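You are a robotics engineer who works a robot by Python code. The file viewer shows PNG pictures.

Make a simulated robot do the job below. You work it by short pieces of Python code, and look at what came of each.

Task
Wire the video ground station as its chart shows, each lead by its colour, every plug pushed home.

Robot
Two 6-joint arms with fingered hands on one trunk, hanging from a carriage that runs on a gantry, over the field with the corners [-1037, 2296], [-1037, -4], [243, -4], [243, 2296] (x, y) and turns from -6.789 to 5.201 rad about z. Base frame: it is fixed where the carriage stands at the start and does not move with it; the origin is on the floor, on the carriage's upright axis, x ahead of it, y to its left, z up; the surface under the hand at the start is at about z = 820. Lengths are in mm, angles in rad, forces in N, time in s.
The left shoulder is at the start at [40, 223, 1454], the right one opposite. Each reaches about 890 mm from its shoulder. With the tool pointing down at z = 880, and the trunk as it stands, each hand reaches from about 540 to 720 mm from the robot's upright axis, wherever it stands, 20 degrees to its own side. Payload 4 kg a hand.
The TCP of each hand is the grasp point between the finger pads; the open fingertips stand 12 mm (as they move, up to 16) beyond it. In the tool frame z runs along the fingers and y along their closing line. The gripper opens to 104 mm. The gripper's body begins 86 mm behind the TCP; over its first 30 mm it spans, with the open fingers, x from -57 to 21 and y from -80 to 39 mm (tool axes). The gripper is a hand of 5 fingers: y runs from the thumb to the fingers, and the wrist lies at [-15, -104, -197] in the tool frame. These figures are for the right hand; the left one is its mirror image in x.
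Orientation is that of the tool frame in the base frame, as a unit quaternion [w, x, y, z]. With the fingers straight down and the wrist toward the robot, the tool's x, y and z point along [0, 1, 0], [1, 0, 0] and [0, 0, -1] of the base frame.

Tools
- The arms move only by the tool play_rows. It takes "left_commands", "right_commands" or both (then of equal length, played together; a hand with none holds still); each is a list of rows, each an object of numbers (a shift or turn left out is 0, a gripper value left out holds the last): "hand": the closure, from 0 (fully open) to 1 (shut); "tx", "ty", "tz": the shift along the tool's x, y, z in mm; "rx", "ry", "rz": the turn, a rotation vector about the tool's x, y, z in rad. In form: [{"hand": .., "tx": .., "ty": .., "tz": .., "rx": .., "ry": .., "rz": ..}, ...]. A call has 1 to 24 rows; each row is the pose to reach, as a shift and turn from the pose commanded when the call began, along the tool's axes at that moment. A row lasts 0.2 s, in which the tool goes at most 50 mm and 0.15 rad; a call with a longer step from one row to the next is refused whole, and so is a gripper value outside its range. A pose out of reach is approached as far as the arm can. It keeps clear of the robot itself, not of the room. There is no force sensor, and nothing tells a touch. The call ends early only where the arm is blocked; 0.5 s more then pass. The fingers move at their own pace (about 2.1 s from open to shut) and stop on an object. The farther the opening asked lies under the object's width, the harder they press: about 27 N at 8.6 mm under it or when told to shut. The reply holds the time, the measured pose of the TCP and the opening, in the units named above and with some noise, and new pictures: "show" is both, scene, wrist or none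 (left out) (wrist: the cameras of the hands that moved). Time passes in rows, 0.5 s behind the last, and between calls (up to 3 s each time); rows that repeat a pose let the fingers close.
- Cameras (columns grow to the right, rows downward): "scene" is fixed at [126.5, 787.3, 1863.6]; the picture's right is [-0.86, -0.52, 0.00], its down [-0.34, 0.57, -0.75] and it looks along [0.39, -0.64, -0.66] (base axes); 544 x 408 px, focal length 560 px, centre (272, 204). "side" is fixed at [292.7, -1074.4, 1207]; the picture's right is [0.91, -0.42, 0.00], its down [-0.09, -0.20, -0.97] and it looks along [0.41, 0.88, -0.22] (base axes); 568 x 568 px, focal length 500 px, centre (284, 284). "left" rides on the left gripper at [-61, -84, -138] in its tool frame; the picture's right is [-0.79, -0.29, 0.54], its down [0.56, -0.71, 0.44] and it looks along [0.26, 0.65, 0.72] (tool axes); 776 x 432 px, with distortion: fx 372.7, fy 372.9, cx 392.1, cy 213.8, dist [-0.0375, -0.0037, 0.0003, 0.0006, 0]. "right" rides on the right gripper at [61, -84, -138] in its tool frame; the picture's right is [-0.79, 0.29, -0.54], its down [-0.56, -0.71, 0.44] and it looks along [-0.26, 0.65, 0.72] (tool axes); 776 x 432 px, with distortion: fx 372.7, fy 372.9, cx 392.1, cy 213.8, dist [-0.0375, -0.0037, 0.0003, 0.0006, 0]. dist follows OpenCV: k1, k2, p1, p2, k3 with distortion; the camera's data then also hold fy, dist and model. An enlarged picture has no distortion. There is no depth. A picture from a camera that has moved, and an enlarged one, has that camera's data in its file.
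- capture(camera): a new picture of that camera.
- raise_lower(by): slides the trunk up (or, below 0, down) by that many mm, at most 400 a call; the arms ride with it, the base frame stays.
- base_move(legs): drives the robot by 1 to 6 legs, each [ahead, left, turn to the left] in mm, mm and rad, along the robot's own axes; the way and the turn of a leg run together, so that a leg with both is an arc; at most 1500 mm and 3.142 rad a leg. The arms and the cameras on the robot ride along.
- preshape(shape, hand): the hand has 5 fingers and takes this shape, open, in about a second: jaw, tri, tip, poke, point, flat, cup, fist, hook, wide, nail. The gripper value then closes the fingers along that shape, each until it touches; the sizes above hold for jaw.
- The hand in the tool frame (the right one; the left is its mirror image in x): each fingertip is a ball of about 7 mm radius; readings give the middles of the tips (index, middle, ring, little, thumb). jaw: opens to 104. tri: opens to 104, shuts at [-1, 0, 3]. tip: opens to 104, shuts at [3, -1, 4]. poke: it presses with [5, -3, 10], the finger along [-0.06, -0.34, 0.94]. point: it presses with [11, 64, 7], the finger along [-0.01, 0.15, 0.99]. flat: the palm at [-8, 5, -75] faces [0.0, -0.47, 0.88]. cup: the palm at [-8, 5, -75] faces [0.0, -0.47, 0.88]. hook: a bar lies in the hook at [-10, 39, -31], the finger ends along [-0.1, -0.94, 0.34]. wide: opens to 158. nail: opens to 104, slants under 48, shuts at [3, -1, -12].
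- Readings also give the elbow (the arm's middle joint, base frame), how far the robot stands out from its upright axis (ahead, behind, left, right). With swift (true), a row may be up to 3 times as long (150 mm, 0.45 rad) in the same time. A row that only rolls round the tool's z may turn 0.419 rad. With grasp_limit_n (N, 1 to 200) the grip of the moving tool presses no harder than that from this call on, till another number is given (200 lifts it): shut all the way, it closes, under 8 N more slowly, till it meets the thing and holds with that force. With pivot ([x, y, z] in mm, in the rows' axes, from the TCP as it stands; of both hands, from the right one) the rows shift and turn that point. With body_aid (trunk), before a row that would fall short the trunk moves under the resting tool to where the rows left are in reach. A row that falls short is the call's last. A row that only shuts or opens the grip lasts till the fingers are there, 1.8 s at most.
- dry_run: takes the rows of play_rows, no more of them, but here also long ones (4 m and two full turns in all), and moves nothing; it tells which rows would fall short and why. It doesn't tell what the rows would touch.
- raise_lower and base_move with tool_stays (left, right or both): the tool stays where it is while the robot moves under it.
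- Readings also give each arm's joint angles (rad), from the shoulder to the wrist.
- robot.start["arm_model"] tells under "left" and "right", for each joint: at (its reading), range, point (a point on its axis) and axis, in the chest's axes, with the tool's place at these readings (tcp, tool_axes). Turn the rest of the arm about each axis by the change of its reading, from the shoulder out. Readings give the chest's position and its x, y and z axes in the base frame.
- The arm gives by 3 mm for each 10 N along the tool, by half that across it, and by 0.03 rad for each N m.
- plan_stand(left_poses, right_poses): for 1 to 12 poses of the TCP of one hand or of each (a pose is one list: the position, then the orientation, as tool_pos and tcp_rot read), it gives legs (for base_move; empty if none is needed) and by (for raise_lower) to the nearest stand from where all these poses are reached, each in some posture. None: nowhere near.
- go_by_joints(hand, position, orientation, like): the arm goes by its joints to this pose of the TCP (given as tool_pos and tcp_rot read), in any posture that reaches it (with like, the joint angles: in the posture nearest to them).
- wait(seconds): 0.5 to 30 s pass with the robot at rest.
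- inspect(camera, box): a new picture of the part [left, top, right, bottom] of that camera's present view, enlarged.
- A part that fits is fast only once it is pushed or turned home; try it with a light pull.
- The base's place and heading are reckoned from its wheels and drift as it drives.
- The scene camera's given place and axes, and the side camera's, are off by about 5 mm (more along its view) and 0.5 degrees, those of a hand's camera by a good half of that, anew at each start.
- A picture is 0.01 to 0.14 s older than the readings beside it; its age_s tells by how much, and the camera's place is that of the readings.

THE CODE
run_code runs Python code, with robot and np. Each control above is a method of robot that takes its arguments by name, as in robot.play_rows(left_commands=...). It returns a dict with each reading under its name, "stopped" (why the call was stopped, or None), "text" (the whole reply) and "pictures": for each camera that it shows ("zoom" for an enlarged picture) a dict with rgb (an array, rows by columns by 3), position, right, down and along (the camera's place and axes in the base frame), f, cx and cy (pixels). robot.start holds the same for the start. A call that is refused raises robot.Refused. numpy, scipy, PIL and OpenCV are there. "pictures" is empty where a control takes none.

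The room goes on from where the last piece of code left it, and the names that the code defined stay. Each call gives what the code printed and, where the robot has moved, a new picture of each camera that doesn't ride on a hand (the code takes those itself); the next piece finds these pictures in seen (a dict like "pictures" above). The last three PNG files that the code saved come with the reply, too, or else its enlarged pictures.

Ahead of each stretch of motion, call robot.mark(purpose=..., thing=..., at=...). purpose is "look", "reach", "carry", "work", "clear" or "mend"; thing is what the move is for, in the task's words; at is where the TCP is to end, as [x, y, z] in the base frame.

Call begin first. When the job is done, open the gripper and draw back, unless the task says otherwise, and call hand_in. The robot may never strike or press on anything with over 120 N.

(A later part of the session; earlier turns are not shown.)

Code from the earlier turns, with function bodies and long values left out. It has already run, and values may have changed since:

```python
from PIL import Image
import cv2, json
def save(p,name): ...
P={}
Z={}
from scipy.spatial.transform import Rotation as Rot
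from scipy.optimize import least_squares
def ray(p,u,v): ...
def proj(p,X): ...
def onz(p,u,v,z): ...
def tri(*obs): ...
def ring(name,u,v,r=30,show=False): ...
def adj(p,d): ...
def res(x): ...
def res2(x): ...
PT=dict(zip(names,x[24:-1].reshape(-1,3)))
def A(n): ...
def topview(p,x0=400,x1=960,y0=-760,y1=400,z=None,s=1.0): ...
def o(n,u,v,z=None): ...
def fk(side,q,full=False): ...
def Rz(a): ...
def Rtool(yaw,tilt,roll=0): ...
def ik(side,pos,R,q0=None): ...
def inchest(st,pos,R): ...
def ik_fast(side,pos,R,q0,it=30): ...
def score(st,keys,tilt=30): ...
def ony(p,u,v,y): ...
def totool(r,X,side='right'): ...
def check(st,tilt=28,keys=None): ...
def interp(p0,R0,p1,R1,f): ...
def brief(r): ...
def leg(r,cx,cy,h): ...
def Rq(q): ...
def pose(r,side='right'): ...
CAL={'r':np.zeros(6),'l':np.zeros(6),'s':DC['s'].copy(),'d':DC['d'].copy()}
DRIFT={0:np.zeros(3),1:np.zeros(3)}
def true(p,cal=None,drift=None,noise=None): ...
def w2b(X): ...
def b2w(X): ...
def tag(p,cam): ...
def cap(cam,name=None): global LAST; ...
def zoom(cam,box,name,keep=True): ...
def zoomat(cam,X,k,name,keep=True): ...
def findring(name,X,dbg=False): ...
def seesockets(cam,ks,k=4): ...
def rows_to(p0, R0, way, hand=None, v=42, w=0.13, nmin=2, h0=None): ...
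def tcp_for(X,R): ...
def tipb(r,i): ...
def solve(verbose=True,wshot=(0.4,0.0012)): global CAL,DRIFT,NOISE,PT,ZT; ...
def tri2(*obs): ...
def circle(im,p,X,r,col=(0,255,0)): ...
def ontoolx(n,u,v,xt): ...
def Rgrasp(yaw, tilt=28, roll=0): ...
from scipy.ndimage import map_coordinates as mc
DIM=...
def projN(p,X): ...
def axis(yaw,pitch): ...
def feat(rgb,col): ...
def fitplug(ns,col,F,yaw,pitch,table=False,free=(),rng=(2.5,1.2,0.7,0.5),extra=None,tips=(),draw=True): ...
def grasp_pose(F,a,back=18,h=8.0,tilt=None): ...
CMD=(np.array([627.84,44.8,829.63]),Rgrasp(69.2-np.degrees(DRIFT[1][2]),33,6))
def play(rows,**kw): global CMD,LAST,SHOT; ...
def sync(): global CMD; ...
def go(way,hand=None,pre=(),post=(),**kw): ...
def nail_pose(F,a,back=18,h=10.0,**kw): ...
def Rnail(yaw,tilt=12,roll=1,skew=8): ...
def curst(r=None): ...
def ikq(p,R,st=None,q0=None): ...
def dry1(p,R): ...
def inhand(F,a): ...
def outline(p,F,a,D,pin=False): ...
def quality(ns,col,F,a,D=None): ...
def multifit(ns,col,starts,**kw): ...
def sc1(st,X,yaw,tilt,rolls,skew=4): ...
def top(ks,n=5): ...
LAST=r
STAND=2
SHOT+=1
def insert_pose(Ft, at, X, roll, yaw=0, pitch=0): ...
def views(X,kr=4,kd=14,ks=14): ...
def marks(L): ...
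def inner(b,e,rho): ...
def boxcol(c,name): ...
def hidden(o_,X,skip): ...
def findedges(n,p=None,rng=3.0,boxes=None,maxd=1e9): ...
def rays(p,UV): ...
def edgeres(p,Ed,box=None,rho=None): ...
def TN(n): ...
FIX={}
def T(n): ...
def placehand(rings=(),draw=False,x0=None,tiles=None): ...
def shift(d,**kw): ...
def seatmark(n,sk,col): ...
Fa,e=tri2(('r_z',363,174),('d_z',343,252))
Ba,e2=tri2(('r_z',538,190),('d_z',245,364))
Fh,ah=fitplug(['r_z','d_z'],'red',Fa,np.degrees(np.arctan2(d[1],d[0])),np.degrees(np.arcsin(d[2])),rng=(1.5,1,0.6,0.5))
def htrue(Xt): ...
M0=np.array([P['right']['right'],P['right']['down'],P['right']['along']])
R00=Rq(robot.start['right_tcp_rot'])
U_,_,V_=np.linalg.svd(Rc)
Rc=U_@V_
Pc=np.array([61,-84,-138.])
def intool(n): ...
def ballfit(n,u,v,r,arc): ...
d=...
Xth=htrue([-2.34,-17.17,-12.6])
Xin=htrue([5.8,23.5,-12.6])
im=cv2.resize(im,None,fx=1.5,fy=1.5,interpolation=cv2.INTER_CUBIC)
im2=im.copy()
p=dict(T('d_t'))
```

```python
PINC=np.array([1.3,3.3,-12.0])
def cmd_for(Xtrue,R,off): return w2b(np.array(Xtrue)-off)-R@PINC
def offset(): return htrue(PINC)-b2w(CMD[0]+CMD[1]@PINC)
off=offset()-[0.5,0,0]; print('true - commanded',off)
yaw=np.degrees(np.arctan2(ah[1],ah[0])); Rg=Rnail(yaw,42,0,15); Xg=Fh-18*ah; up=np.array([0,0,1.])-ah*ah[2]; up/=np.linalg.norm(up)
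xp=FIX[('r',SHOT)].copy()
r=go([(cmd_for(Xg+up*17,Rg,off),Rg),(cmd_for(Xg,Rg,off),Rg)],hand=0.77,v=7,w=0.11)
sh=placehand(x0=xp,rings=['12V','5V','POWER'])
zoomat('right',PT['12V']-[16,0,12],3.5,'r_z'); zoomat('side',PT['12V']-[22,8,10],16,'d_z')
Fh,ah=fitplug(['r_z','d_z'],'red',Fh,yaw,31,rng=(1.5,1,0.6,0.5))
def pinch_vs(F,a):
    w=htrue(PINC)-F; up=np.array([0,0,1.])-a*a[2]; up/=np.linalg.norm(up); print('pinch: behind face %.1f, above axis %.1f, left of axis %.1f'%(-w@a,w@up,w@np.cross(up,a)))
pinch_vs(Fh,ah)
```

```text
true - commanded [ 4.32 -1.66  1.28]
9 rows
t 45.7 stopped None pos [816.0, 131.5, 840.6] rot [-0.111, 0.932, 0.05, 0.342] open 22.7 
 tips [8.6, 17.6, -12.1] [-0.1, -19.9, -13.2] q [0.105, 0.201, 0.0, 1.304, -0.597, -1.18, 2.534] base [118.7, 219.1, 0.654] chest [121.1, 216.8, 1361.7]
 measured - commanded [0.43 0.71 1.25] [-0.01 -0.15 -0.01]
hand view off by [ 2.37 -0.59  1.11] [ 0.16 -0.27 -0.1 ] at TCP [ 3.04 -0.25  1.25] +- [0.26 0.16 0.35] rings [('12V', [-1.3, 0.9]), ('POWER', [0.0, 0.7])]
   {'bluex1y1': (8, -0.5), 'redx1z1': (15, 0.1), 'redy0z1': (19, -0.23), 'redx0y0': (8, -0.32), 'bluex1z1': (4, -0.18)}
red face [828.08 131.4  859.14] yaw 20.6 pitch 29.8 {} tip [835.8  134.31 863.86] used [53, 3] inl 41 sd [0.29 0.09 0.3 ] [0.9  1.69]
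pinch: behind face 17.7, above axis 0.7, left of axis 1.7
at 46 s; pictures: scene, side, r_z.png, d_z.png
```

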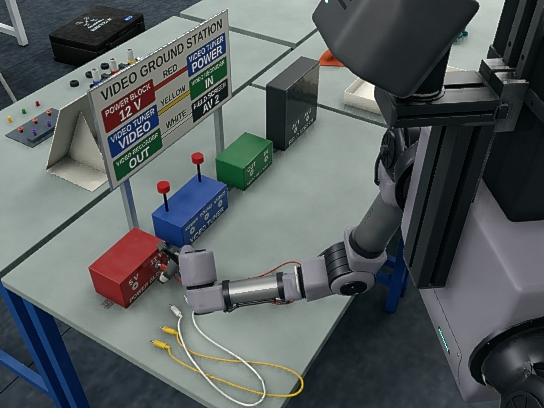

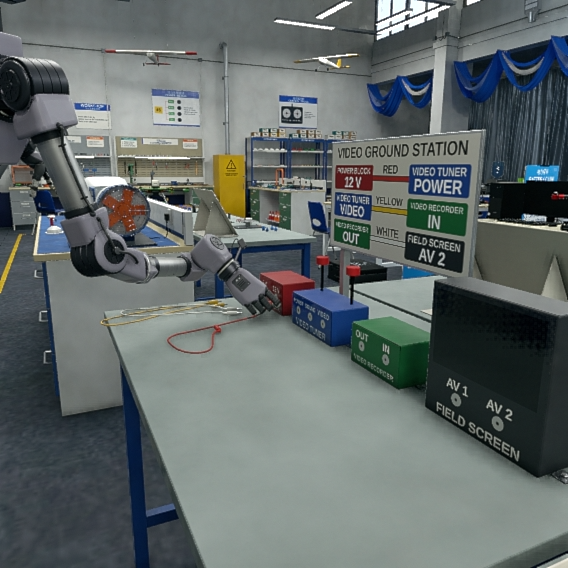

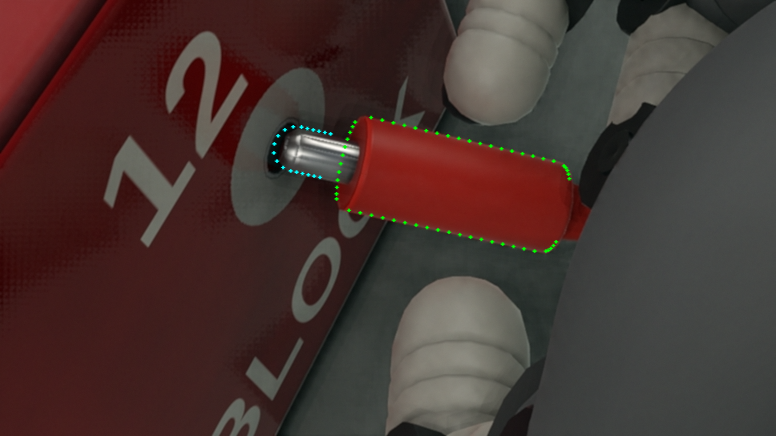

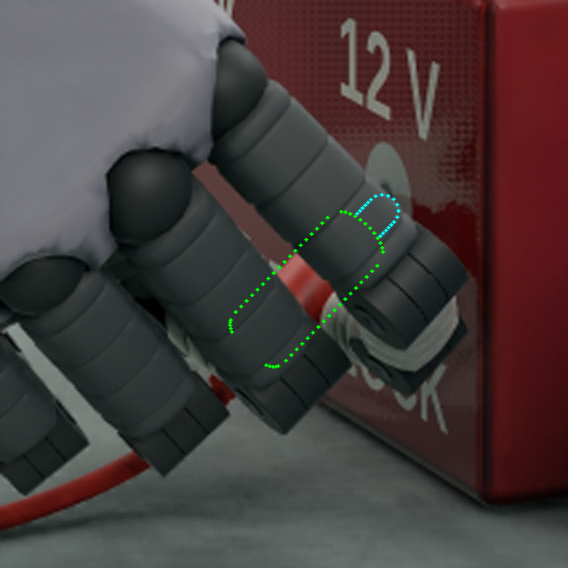

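```python
zoomat('scene',Fh-14*ah,18,'s_z',False); im=Z['s_z']['rgb'].copy()
for Xt,rr in [([-2.3,-15,-12.2],7.75),([5.8,21.7,-12],7.15)]: circle(im,T('s_z'),htrue(Xt),rr,(255,255,0))
for q in outline(T('s_z'),Fh,ah,DIM['red'])[0]: cv2.circle(im,(int(q[0]*8),int(q[1]*8)),8,(0,255,0),-1,cv2.LINE_AA,3)
Image.fromarray(np.hstack([Z['s_z']['rgb'],im])).save('s_z.png')
```

```text
at 46 s; pictures: s_z.png
```

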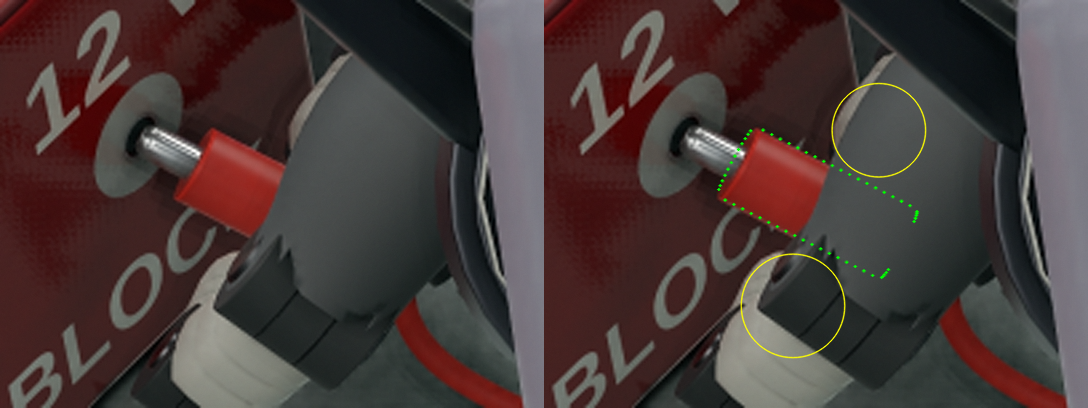

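```python
up=np.array([0,0,1.])-ah*ah[2]; up/=np.linalg.norm(up); left=np.cross(up,ah)
xp=FIX[('r',SHOT)].copy()
r=shift(-1.0*up-1.5*left,nmin=1,post=[1.0],grasp_limit_n=10)
sh=placehand(x0=xp,rings=['12V','POWER'])
zoomat('right',PT['12V']-[16,0,12],3.5,'r_z'); zoomat('scene',Fh-10*ah,18,'s_z'); zoomat('side',PT['12V']-[22,8,10],16,'d_z')
DIM['red']['Lp']=9.0
Fh,ah=fitplug(['r_z','s_z','d_z'],'red',Fh,21,30,rng=(2.5,1.5,1,0.6,0.5)); pinch_vs(Fh,ah)
```

```text
2 rows
t 47.4 stopped None pos [816.3, 130.8, 839.8] rot [-0.111, 0.932, 0.05, 0.342] open 8.1 
 tips [7.5, 8.5, -13.2] [0.1, -12.4, -13.8] q [0.105, 0.202, 0.0, 1.3, -0.595, -1.178, 2.536] base [118.7, 219.2, 0.654] chest [121.1, 216.9, 1361.7]
 measured - commanded [-0.27  1.24  1.32] [-0.01 -0.15 -0.01]
hand view off by [2.79 0.27 1.49] [ 0.13 -0.2  -0.07] at TCP [3.29 0.56 1.6 ] +- [0.26 0.17 0.35] rings [('12V', [-1.2, 0.6]), ('POWER', [0.3, 0.7])]
   {'bluex1y1': (8, -0.42), 'redx1z1': (15, 0.08), 'redy0z1': (18, -0.28), 'redx0y0': (6, -0.3), 'bluex1z1': (4, -0.18)}
red face [826.66 133.16 859.08] yaw 22.3 pitch 27.2 {} tip [834.07 136.2  863.19] used [44, 23, 1] inl 39 sd [0.16 0.07 0.17] [0.54 0.92]
pinch: behind face 16.8, above axis -1.0, left of axis -0.1
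at 47 s; pictures: scene, side, r_z.png, s_z.png, d_z.png
```

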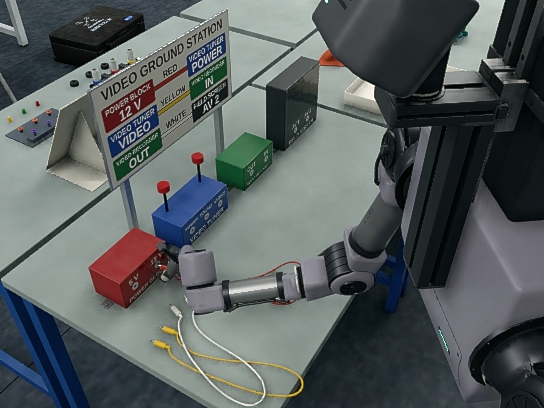

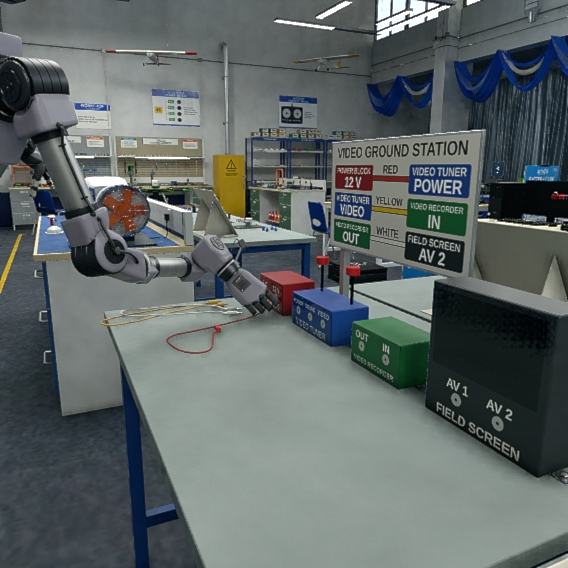

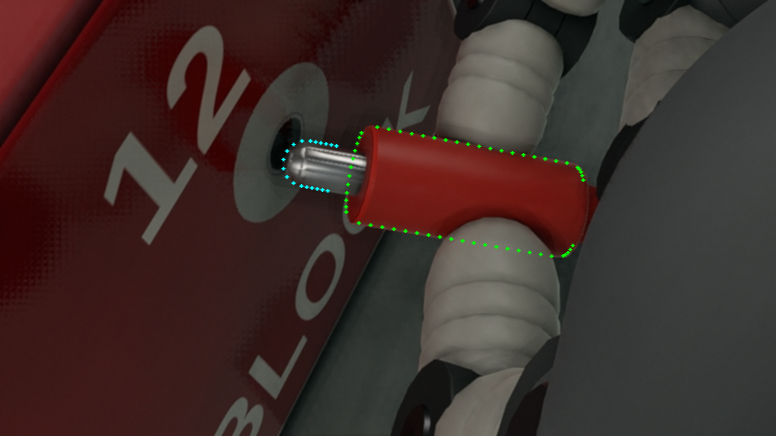

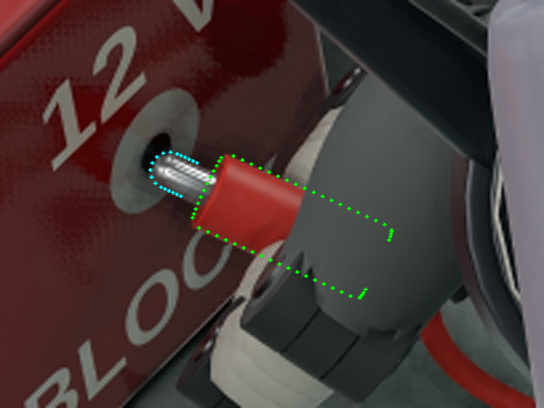

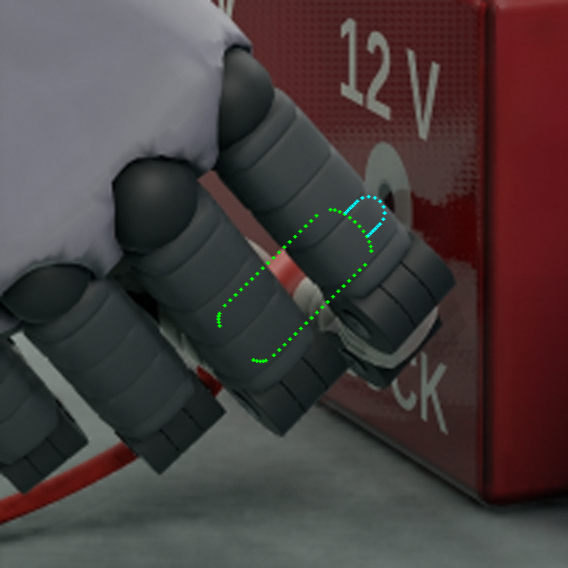

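```python
def inhand(F,a):
    p,R=pose(LAST); x=FIX.get(('r',SHOT),np.zeros(6)); Rw=Rot.from_rotvec(x[3:]).as_matrix()@Rz(DRIFT[STAND][2])@R
    Ft=PINC+Rw.T@(F-htrue(PINC)); at=Rw.T@a
    print(' in hand: face',Ft,'tilt %.1f skew %.1f'%(np.degrees(np.arcsin(at[2])),np.degrees(np.arctan2(at[1],at[0]))),end='; '); pinch_vs(F,a)
    return Ft,at
Ft,at=inhand(Fh,ah); off=offset(); print(off)
def plugpose(Ft,at,Xtip,Lp,off,roll=-3,yaw=0,pitch=0):
    a=axis(np.radians(yaw),np.radians(pitch)); return insert_pose(Ft,at,np.array(Xtip)-a*Lp-off,roll,yaw,pitch)
S=PT['12V']; xp=FIX[('r',SHOT)].copy()
robot.mark(purpose='mend',thing='red plug into 12 V',at=plugpose(Ft,at,S-[4,0,0],9,off)[0].tolist())
r=go([plugpose(Ft,at,S-[5,-1,0],9,off,0,16,20),plugpose(Ft,at,S-[6,0,0],9,off,-2,8,10),plugpose(Ft,at,S-[4.5,0,0],9,off)],v=8,w=0.1)
def measure(sk,col,Ft,at,rings=None,kd=18,ns=('r_z','d_z'),rng=(2.5,1.2,0.7,0.5),**kw):
    global XP
    placehand(x0=XP,rings=[sk] if rings is None else rings); XP=FIX[('r',SHOT)].copy()
    F0=htrue(Ft); a0=(htrue(Ft+at)-F0)
    zoomat('right',F0-[5,0,0],3.5,'r_z','r_z' not in ns); zoomat('side',F0-[8,0,0],kd,'d_z','d_z' not in ns); zoomat('scene',F0-[3,0,0],18,'s_z',False)
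    F,a=fitplug(list(ns),col,F0,np.degrees(np.arctan2(a0[1],a0[0])),np.degrees(np.arcsin(a0[2])),rng=rng,**kw)
    print('TIP - SOCKET',F+a*DIM[col]['Lp']-PT[sk],'FACE - SOCKET',F-PT[sk])
    return (F,a,*inhand(F,a))
XP=xp
Fh,ah,Ft,at=measure('12V','red',Ft,at)
```

```text
in hand: face [17.06 -1.38 -8.6 ] tilt 15.2 skew -16.2; pinch: behind face 16.8, above axis -1.0, left of axis -0.1
[2.95 1.79 2.85]
7 rows
t 49.2 stopped None pos [804.2, 132.3, 849.8] rot [0.044, 0.981, -0.128, 0.141] open 7.7 
 tips [7.3, 8.9, -12.5] [0.1, -12.4, -13.8] q [0.545, 0.148, 0.0, 0.806, -0.529, -1.719, 2.508] base [118.7, 219.1, 0.654] chest [121.1, 216.9, 1361.7]
 measured - commanded [-0.69  0.06  1.81] [-0.04 -0.17  0.29]
hand view off by [ 4.93 -0.26  1.51] [-0.2  -0.25 -0.08] at TCP [ 5.47 -0.7   1.62] +- [0.14 0.3  0.36] rings []
   {'bluex1y1': (5, -0.28), 'redx1z1': (6, 0.05), 'redy0z1': (16, -0.01), 'bluex0z1': (14, -0.0), 'bluex1z1': (2, -0.03), 'bluex0y1': (5, -0.05), 'redx0z1': (15, 0.0)}
red face [822.8  130.46 863.04] yaw -0.8 pitch 3.0 {} tip [831.78 130.34 863.52] used [8, 26] inl 21 sd [0.07 0.31 0.13] [0.84 0.34]
TIP - SOCKET [-3.27 -4.21 -0.34] FACE - SOCKET [-12.25  -4.09  -0.81]
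 in hand: face [16.6   0.38 -7.07] tilt 12.7 skew -14.8; pinch: behind face 16.2, above axis 1.2, left of axis 1.2
at 49 s; pictures: scene, side, r_z.png, d_z.png
```

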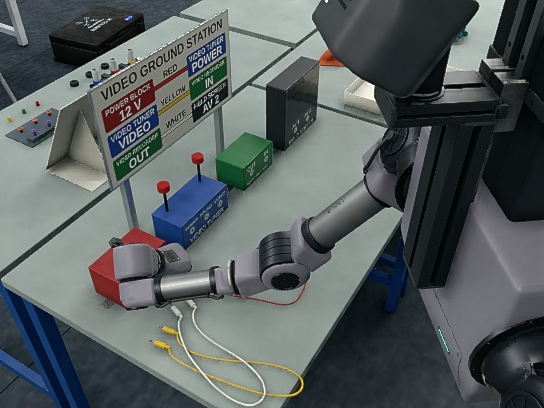

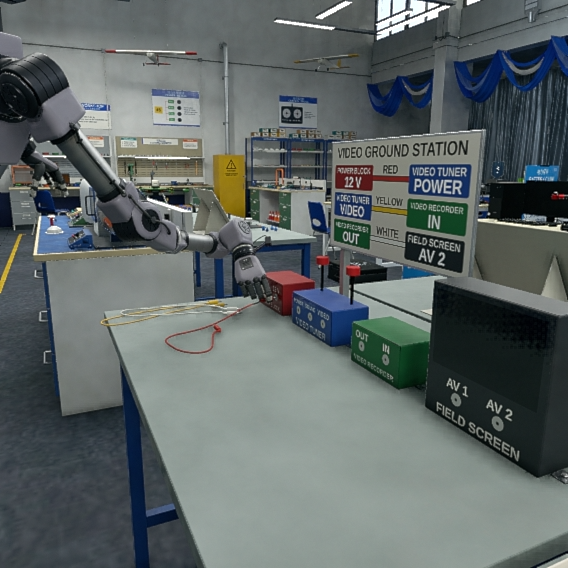

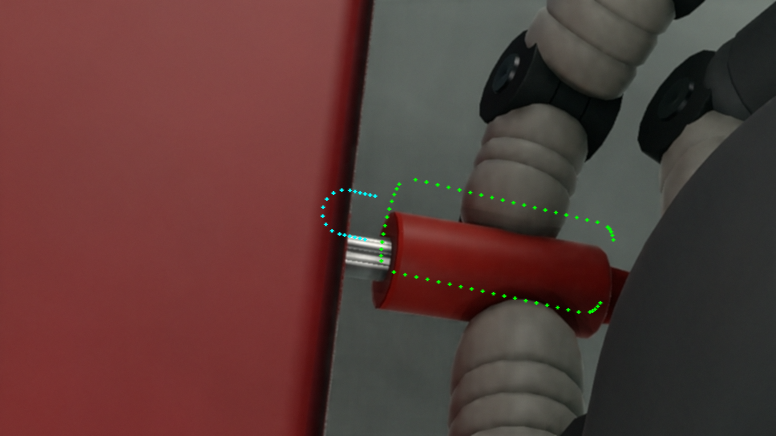

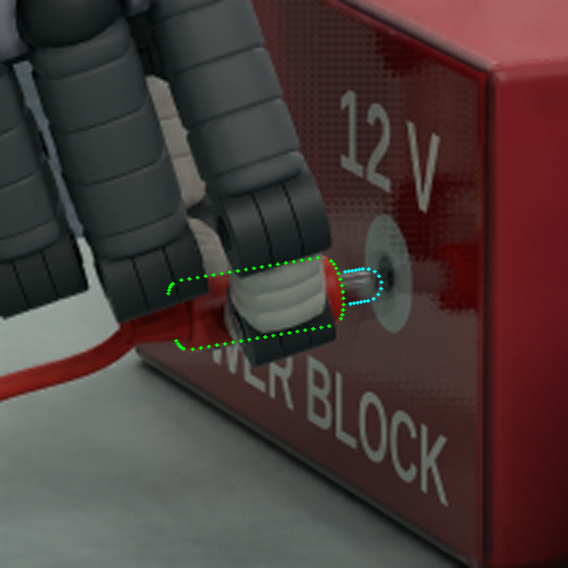

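```python
print(proj(T('r_z'),htrue(PINC)),proj(T('r_z'),htrue([17.06,-1.38,-8.6])),htrue([17.06,-1.38,-8.6]))
Fa,e=tri2(('r_z',387,261),('d_z',327,290)); print(Fa,e)
Fh,ah=fitplug(['r_z','d_z'],'red',Fa,0,0,rng=(1.5,1,0.6,0.5),extra=marks([('d_z',364,285,6.25,2),('r_z',387,261,0,3)]))
print('TIP - SOCKET',Fh+ah*9-S); Ft,at=inhand(Fh,ah)
for i in range(5):
    r_=robot.capture(camera='right'); print(r_['pictures']['right']['position'],r_['pictures']['right']['along'],r_.get('right_tool_pos'))
print(Z['r_z']['position'],Z['rt0']['position'],pose(LAST)[0]+pose(LAST)[1]@Pc)
```

```text
[516.8  253.47] [390.5  227.82] [823.27 132.24 864.54]
[823.42 135.08 861.85] [0.63 0.63]
red face [823.32 134.85 861.55] yaw 2.0 pitch 2.1 {} tip [832.31 135.17 861.87] used [43, 10] inl 39 sd [0.04 0.12 0.19] [0.31 0.48]
TIP - SOCKET [-2.74  0.62 -1.98]
 in hand: face [15.6  -4.06 -6.06] tilt 13.3 skew -17.8; pinch: behind face 16.8, above axis 2.5, left of axis -2.3
[846.3 217.6 992.6] [-0.22 -0.65 -0.73] None
[846.3 217.6 992.6] [-0.22 -0.65 -0.73] None
[846.3 217.6 992.6] [-0.22 -0.65 -0.73] None
[846.3 217.6 992.6] [-0.22 -0.65 -0.73] None
[846.3 217.6 992.6] [-0.22 -0.65 -0.73] None
[846.3 217.6 992.6] [846.3 217.6 992.6] [846.3  215.55 995.12]
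at 49 s; pictures: r_z.png, d_z.png
```

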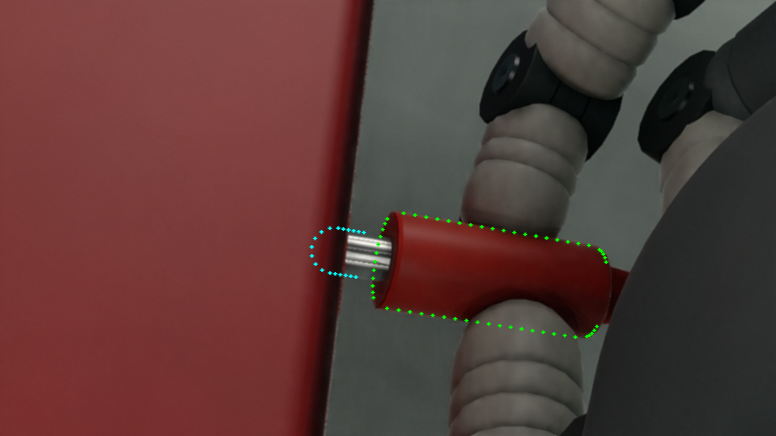

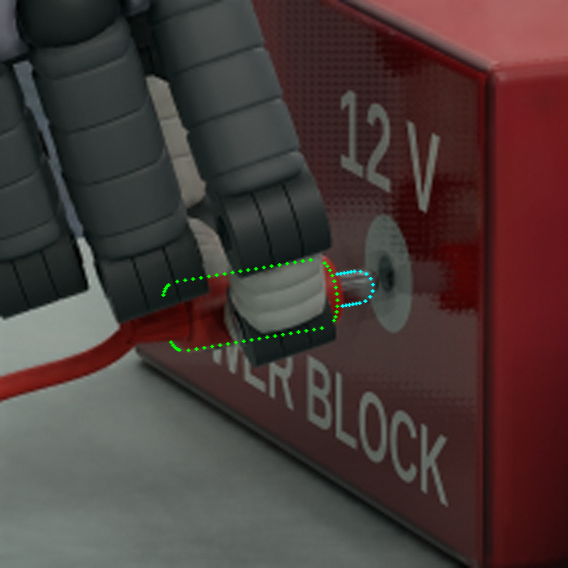

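```python
def htrue(Xt):
    n='rt0'; pt=T(n); pi=intool(n); M=lambda p:np.array([p['right'],p['down'],p['along']])
    return pt['position']+M(pt).T@(M(pi)@(np.array(Xt,float)-pi['position']))
def Rtrue(): o_=htrue([0,0,0]); R=np.array([htrue(e)-o_ for e in np.eye(3)]).T; U_,_,V_=np.linalg.svd(R); return U_@V_
def inhand(F,a):
    Rw=Rtrue(); Ft=Rw.T@(F-htrue([0,0,0])); at=Rw.T@a
    print(' in hand: face',Ft,'tilt %.1f skew %.1f'%(np.degrees(np.arcsin(at[2])),np.degrees(np.arctan2(at[1],at[0]))),end='; '); pinch_vs(F,a)
    return Ft,at
Ft,at=inhand(Fh,ah)
robot.mark(purpose='work',thing='red plug into 12 V',at=(CMD[0]+[13,0,2]).tolist())
r=go([(CMD[0]+[1.5,-0.4,1.7],CMD[1]),(CMD[0]+[6,-0.4,1.7],CMD[1])],v=2.2)
Fh,ah,Ft,at=measure('12V','red',Ft,at,rng=(1.5,1,0.6,0.5))
print(np.array(Image.open('d_z.png')).shape); save(Z['d_z'],'d_raw.png')
```

```text
in hand: face [16.62 -2.01 -8.24] tilt 13.4 skew -17.8; pinch: behind face 16.6, above axis -0.0, left of axis -0.4
4 rows
t 50.4 stopped None pos [810.3, 134.6, 849.9] rot [0.044, 0.981, -0.129, 0.141] open 7.7 
 tips [7.3, 8.9, -12.5] [0.1, -12.4, -13.8] q [0.564, 0.152, 0.0, 0.777, -0.527, -1.709, 2.508] base [118.6, 219.1, 0.654] chest [120.5, 216.7, 1361.7]
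 measured - commanded [-0.59  2.76  0.21] [-0.02 -0.18  0.18]
hand view off by [4.44 0.77 0.31] [-0.24 -0.08 -0.18] at TCP [4.4  0.28 0.58] +- [0.13 0.26 0.32] rings []
   {'bluex1y1': (5, -0.33), 'redx1z1': (7, 0.05), 'redy0z1': (16, -0.0), 'bluex0z1': (14, -0.0), 'bluex1z1': (3, -0.03), 'bluex0y1': (5, -0.12), 'redx0z1': (13, 0.02)}
red face [828.39 134.18 863.08] yaw 0.6 pitch 3.4 {} tip [837.37 134.27 863.61] used [32, 26] inl 43 sd [0.04 0.06 0.08] [0.21 0.23]
TIP - SOCKET [ 2.32 -0.28 -0.24] FACE - SOCKET [-6.66 -0.37 -0.77]
 in hand: face [17.35 -1.8  -8.76] tilt 12.1 skew -16.3; pinch: behind face 17.1, above axis -0.3, left of axis -0.4
(568, 568, 3)
at 50 s; pictures: scene, side, r_z.png, d_z.png, d_raw.png
```

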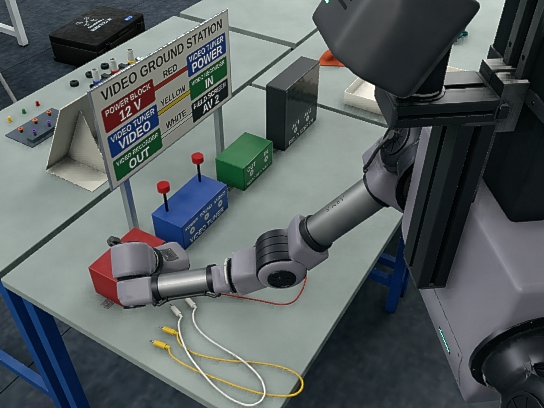

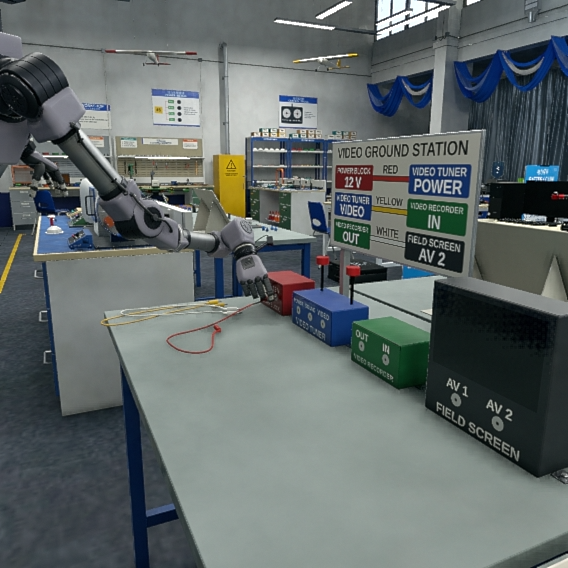

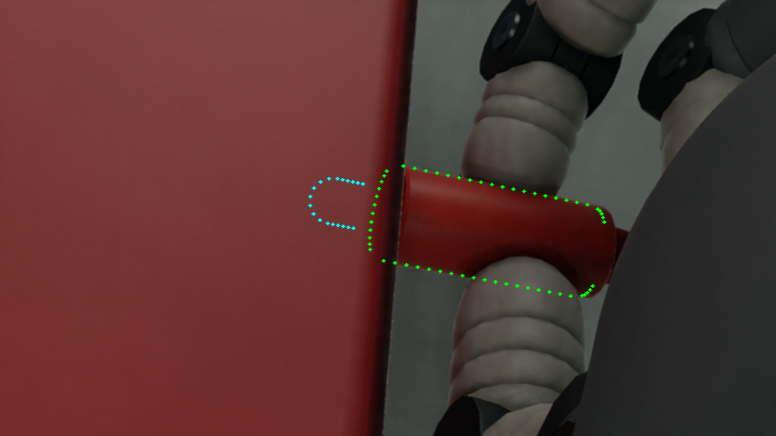

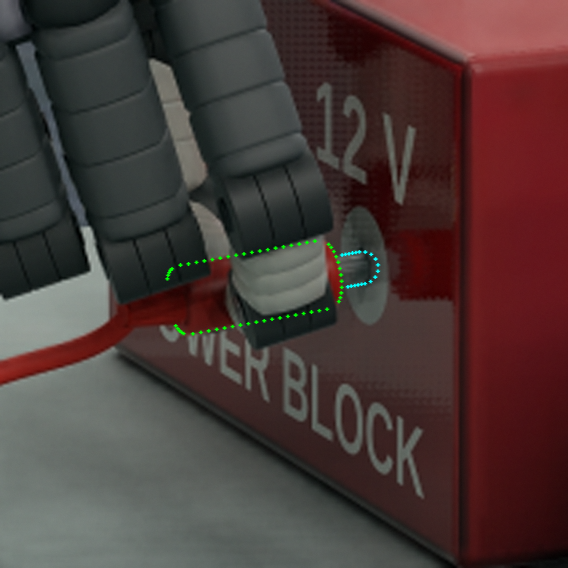

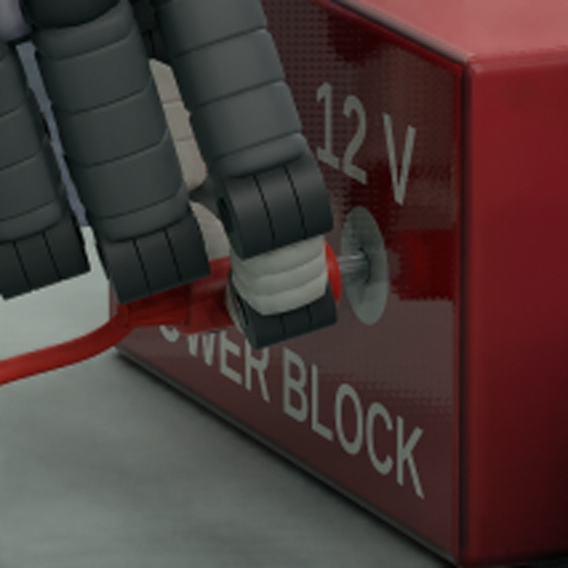

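```python
h0=htrue(PINC)
r=shift([4,0.2,1.1],v=2)
Fh,ah,Ft,at=measure('12V','red',Ft,at,rng=(1.5,1,0.6,0.5))
print('hand moved',htrue(PINC)-h0); save(Z['d_z'],'d_raw.png')
```

```text
3 rows
t 51.6 stopped None pos [811.3, 132.1, 849.0] rot [0.045, 0.981, -0.129, 0.14] open 7.6 
 tips [7.3, 8.9, -12.5] [-0.5, -11.4, -14.5] q [0.579, 0.155, 0.0, 0.75, -0.527, -1.7, 2.51] base [118.6, 219.2, 0.654] chest [119.7, 216.9, 1361.3]
 measured - commanded [-3.59  0.06 -1.79] [-0.12 -0.05  0.16]
hand view off by [ 4.08 -0.36 -0.08] [-0.23 -0.07 -0.05] at TCP [ 4.18 -0.94  0.22] +- [0.12 0.24 0.3 ] rings []
   {'bluex1y1': (5, -0.32), 'redx1z1': (8, 0.04), 'redy0z1': (16, -0.0), 'bluex0z1': (15, -0.01), 'bluex1z1': (4, -0.02), 'bluex0y1': (5, -0.13), 'redx0z1': (13, 0.03)}
red face [829.83 134.07 863.34] yaw 2.3 pitch 3.3 {} tip [838.8  134.43 863.87] used [25, 24] inl 38 sd [0.04 0.09 0.13] [0.25 0.33]
TIP - SOCKET [ 3.75 -0.12  0.01] FACE - SOCKET [-5.22 -0.48 -0.51]
 in hand: face [16.51 -2.09 -9.15] tilt 11.7 skew -18.1; pinch: behind face 16.4, above axis -0.4, left of axis -0.5
hand moved [ 2.23 -0.63  0.18]
at 52 s; pictures: scene, side, r_z.png, d_z.png, d_raw.png
```

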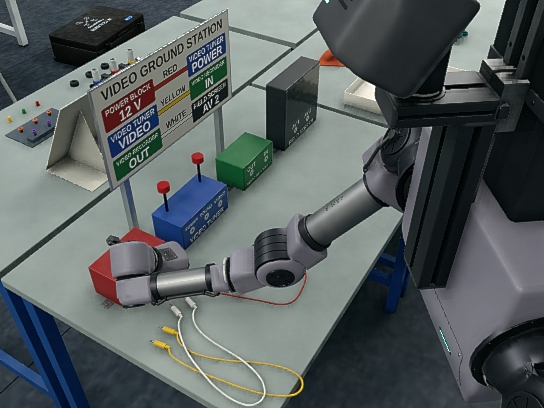

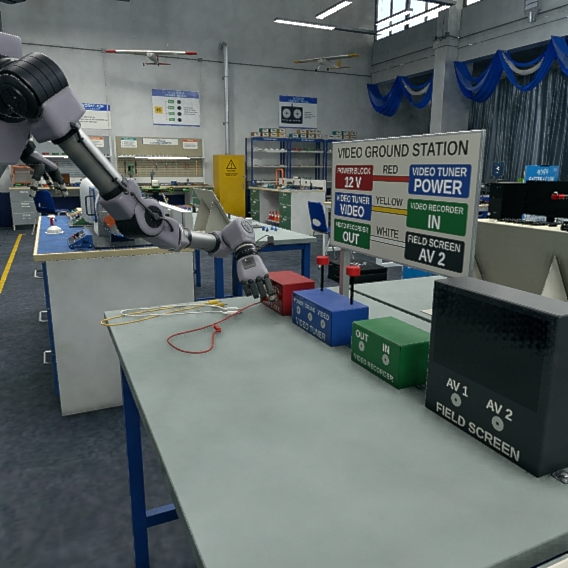

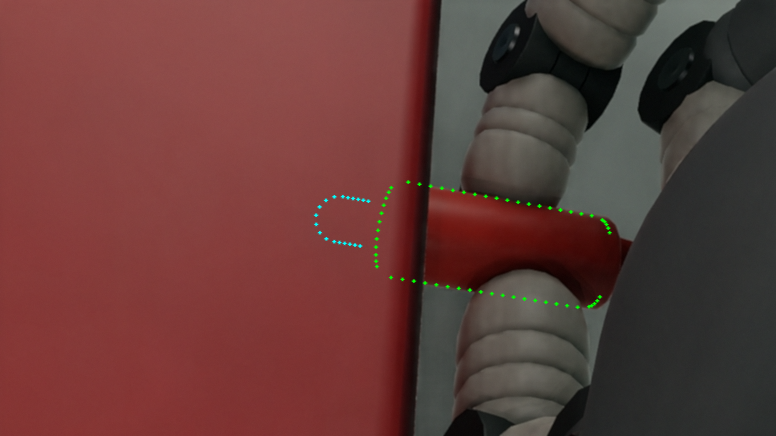

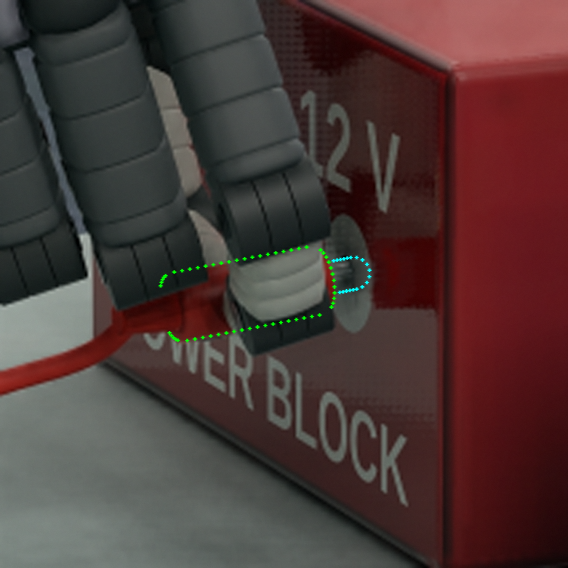

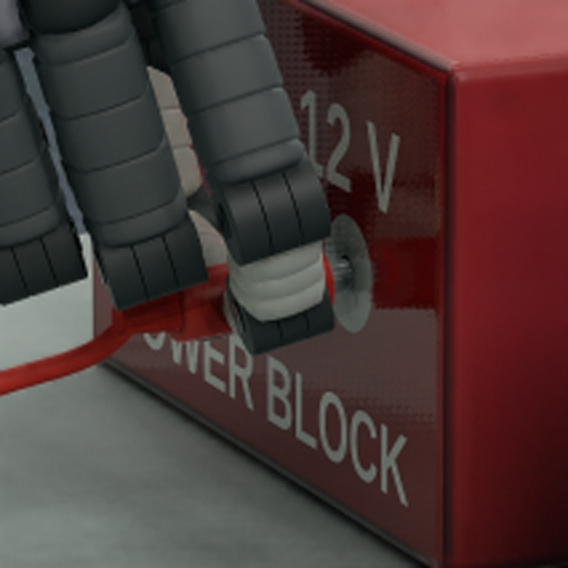

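```python
h0=htrue(PINC)
r=go([(CMD[0]+[5.5,0.3,0.7],CMD[1])],v=2,hand=1.0,grasp_limit_n=14)
Fh,ah,Ft,at=measure('12V','red',Ft,at,rng=(1.5,1,0.6,0.5))
print('hand moved',htrue(PINC)-h0); save(Z['d_z'],'d_raw.png')
```

```text
3 rows
t 52.4 stopped None pos [812.7, 133.1, 850.1] rot [0.046, 0.981, -0.129, 0.14] open 7.0 
 tips [7.3, 8.9, -12.5] [-2.3, -11.2, -13.6] q [0.595, 0.157, 0.0, 0.723, -0.527, -1.689, 2.513] base [118.6, 219.1, 0.654] chest [119.1, 216.8, 1361.8]
 measured - commanded [-7.69  0.76 -1.39] [-0.23 -0.03  0.14]
hand view off by [4.07 1.   0.14] [-0.16 -0.09 -0.06] at TCP [4.22 0.63 0.3 ] +- [0.12 0.24 0.29] rings []
   {'bluex1y1': (5, -0.33), 'redx1z1': (8, 0.03), 'redy0z1': (16, -0.0), 'bluex0z1': (15, 0.0), 'bluex1z1': (3, -0.01), 'bluex0y1': (5, -0.13), 'redx0z1': (11, 0.02)}
red face [829.5  133.78 862.61] yaw 1.8 pitch 4.1 {} tip [838.47 134.06 863.25] used [27, 12] inl 31 sd [0.09 0.12 0.16] [0.33 0.45]
TIP - SOCKET [ 3.42 -0.49 -0.61] FACE - SOCKET [-5.55 -0.77 -1.25]
 in hand: face [14.21 -0.82 -9.89] tilt 10.9 skew -17.5; pinch: behind face 13.7, above axis -0.5, left of axis -0.1
hand moved [ 2.34  0.29 -0.81]
at 52 s; pictures: scene, side, r_z.png, d_z.png, d_raw.png
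```

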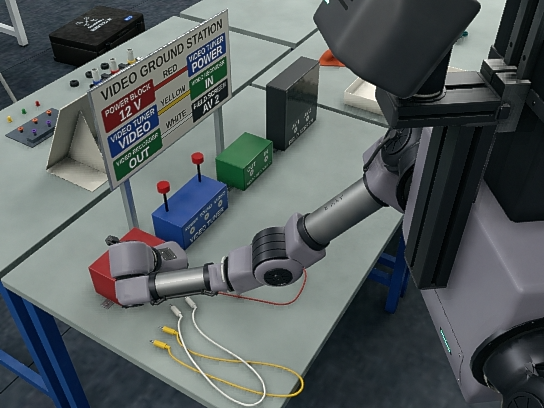

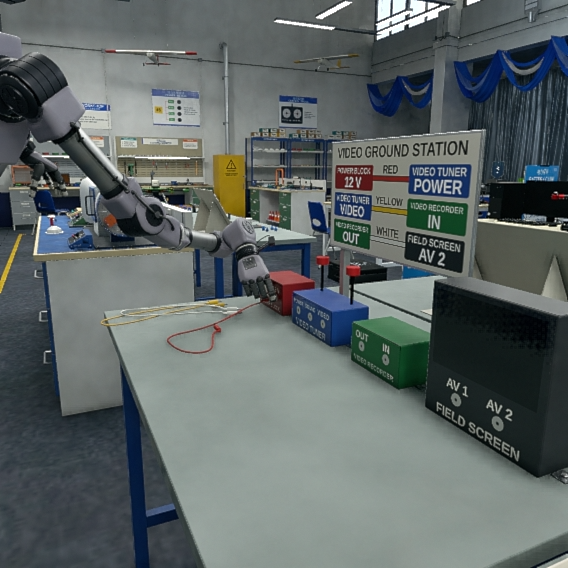

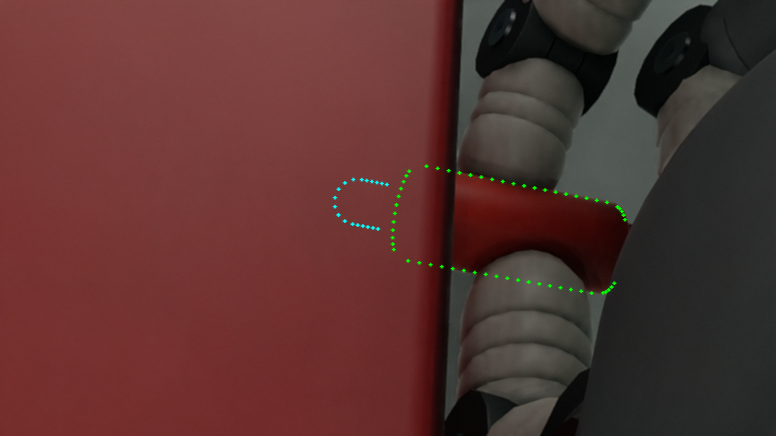

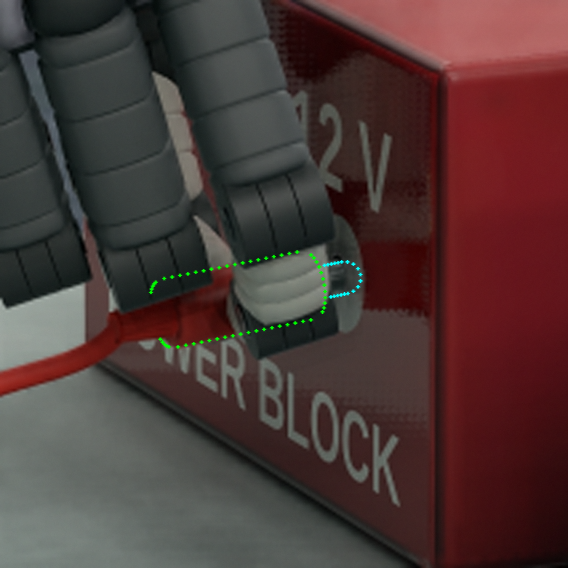

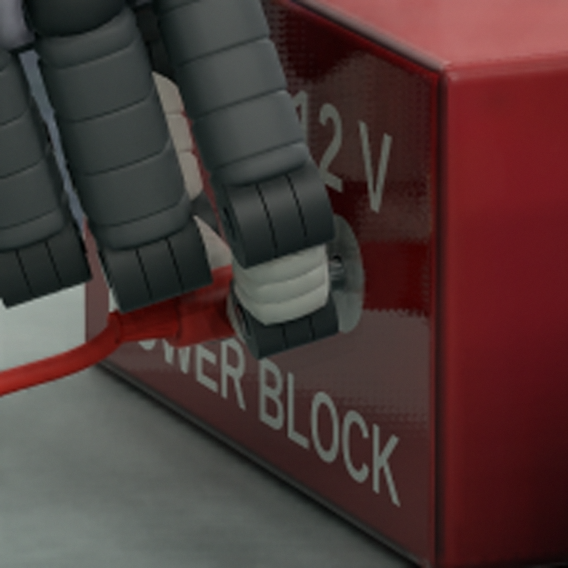

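```python
h0=htrue(PINC)
r=go([(CMD[0]+[0,1.3,2.6],CMD[1])],v=1.0)
Fh,ah,Ft,at=measure('12V','red',Ft,at,rng=(2.5,1.5,1,0.6,0.5))
print('hand moved',htrue(PINC)-h0); save(Z['d_z'],'d_raw.png')
```

```text
3 rows
t 53.4 stopped None pos [814.4, 132.4, 851.9] rot [0.046, 0.981, -0.13, 0.14] open 6.5 
 tips [7.3, 8.9, -12.5] [-1.8, -11.3, -13.7] q [0.595, 0.157, 0.0, 0.728, -0.527, -1.695, 2.51] base [118.6, 219.1, 0.654] chest [119.3, 216.7, 1361.8]
 measured - commanded [-5.99 -1.24 -2.19] [-0.21 -0.04  0.03]
hand view off by [ 5.49  0.93 -1.08] [-0.21 -0.08 -0.13] at TCP [ 5.51  0.48 -0.84] +- [0.12 0.22 0.3 ] rings []
   {'bluex1y1': (5, -0.33), 'redx1z1': (9, 0.02), 'redy0z1': (16, -0.0), 'bluex0z1': (16, -0.01), 'bluex1z1': (5, -0.01), 'bluex0y1': (5, -0.15), 'redx0z1': (12, 0.02)}
red face [830.08 133.73 863.44] yaw 0.5 pitch -0.7 {} tip [839.08 133.81 863.34] used [25, 13] inl 27 sd [0.13 0.11 0.15] [0.34 0.42]
TIP - SOCKET [ 4.03 -0.74 -0.52] FACE - SOCKET [-4.97 -0.82 -0.41]
 in hand: face [13.45 -0.27 -8.62] tilt 15.9 skew -16.9; pinch: behind face 13.1, above axis -0.2, left of axis 0.1
hand moved [1.1  0.45 2.23]
at 53 s; pictures: scene, side, r_z.png, d_z.png, d_raw.png
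```

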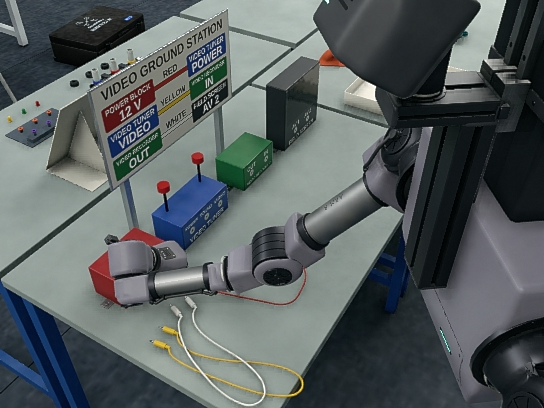

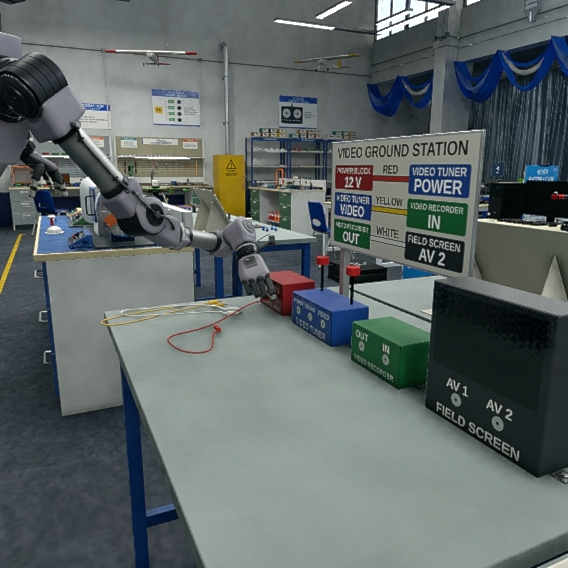

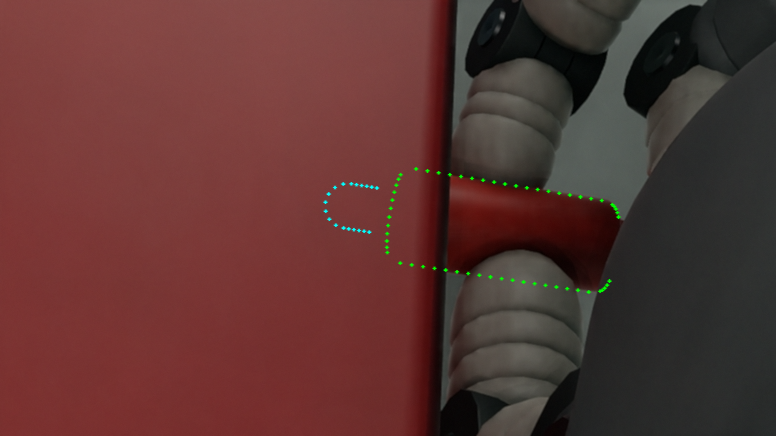

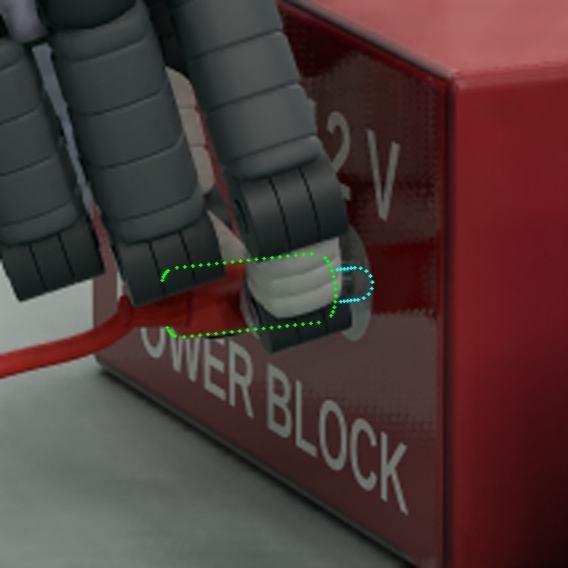

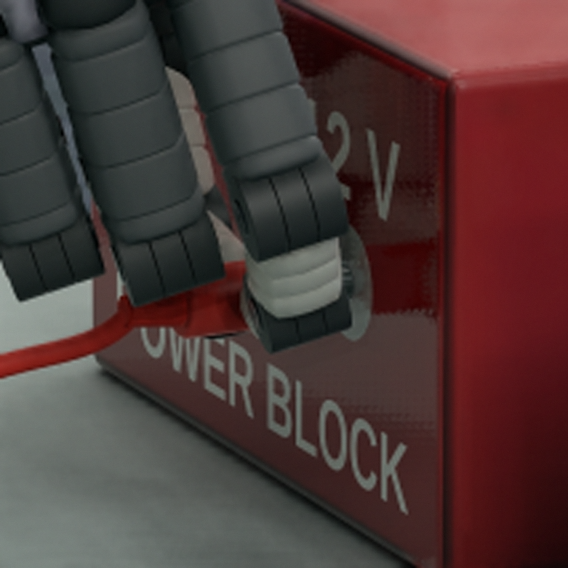

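```python
h0=htrue(PINC)
print('by joints',[ (Rz(0.654)@fk('right',q)[0]).round(1) for q in ([0.545,0.148,0,0.806,-0.529,-1.719,2.508],[0.564,0.152,0,0.777,-0.527,-1.709,2.508],[0.579,0.155,0,0.75,-0.527,-1.7,2.51],[0.595,0.157,0,0.723,-0.527,-1.689,2.513],LAST['right_joint angles'])])
r=go([(CMD[0]+[-8,0,-1.2],CMD[1])],v=2.5)
Fh,ah,Ft,at=measure('12V','red',Ft,at,rng=(2.5,1.5,1,0.6,0.5))
print('hand moved',htrue(PINC)-h0); save(Z['d_z'],'d_raw.png')
```

```text
by joints [array([ 684.2,  -85.4, -511.6]), array([ 688.9,  -85.5, -510.5]), array([ 692.1,  -86.3, -510.4]), array([ 695.7,  -86. , -510.1]), array([ 695.6,  -85.8, -508.6])]
5 rows
t 54.5 stopped None pos [813.0, 134.4, 852.3] rot [0.045, 0.981, -0.127, 0.142] open 6.3 
 tips [7.3, 8.9, -12.5] [0.3, -11.7, -14.5] q [0.576, 0.154, 0.0, 0.764, -0.529, -1.707, 2.506] base [118.8, 219.1, 0.654] chest [120.8, 216.5, 1360.4]
 measured - commanded [ 0.61  0.76 -0.59] [-0.18 -0.26  0.39]
hand view off by [ 4.8  -0.19  1.19] [-0.27 -0.09 -0.18] at TCP [ 4.8  -0.76  1.5 ] +- [0.11 0.22 0.29] rings []
   {'bluex1y1': (5, -0.32), 'redx1z1': (9, 0.03), 'redy0z1': (16, -0.01), 'bluex0z1': (16, -0.0), 'bluex1z1': (5, -0.01), 'bluex0y1': (5, -0.14), 'redx0z1': (13, 0.02)}
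red face [831.48 134.32 863.85] yaw -1.2 pitch -3.1 {} tip [840.47 134.13 863.36] used [23, 23] inl 34 sd [0.05 0.11 0.15] [0.3  0.36]
TIP - SOCKET [ 5.42 -0.42 -0.5 ] FACE - SOCKET [-3.57 -0.24 -0.  ]
 in hand: face [16.1  -0.81 -6.74] tilt 18.8 skew -15.3; pinch: behind face 16.2, above axis 0.0, left of axis -0.1
hand moved [-1.7   0.92  1.41]
at 55 s; pictures: scene, side, r_z.png, d_z.png, d_raw.png
```

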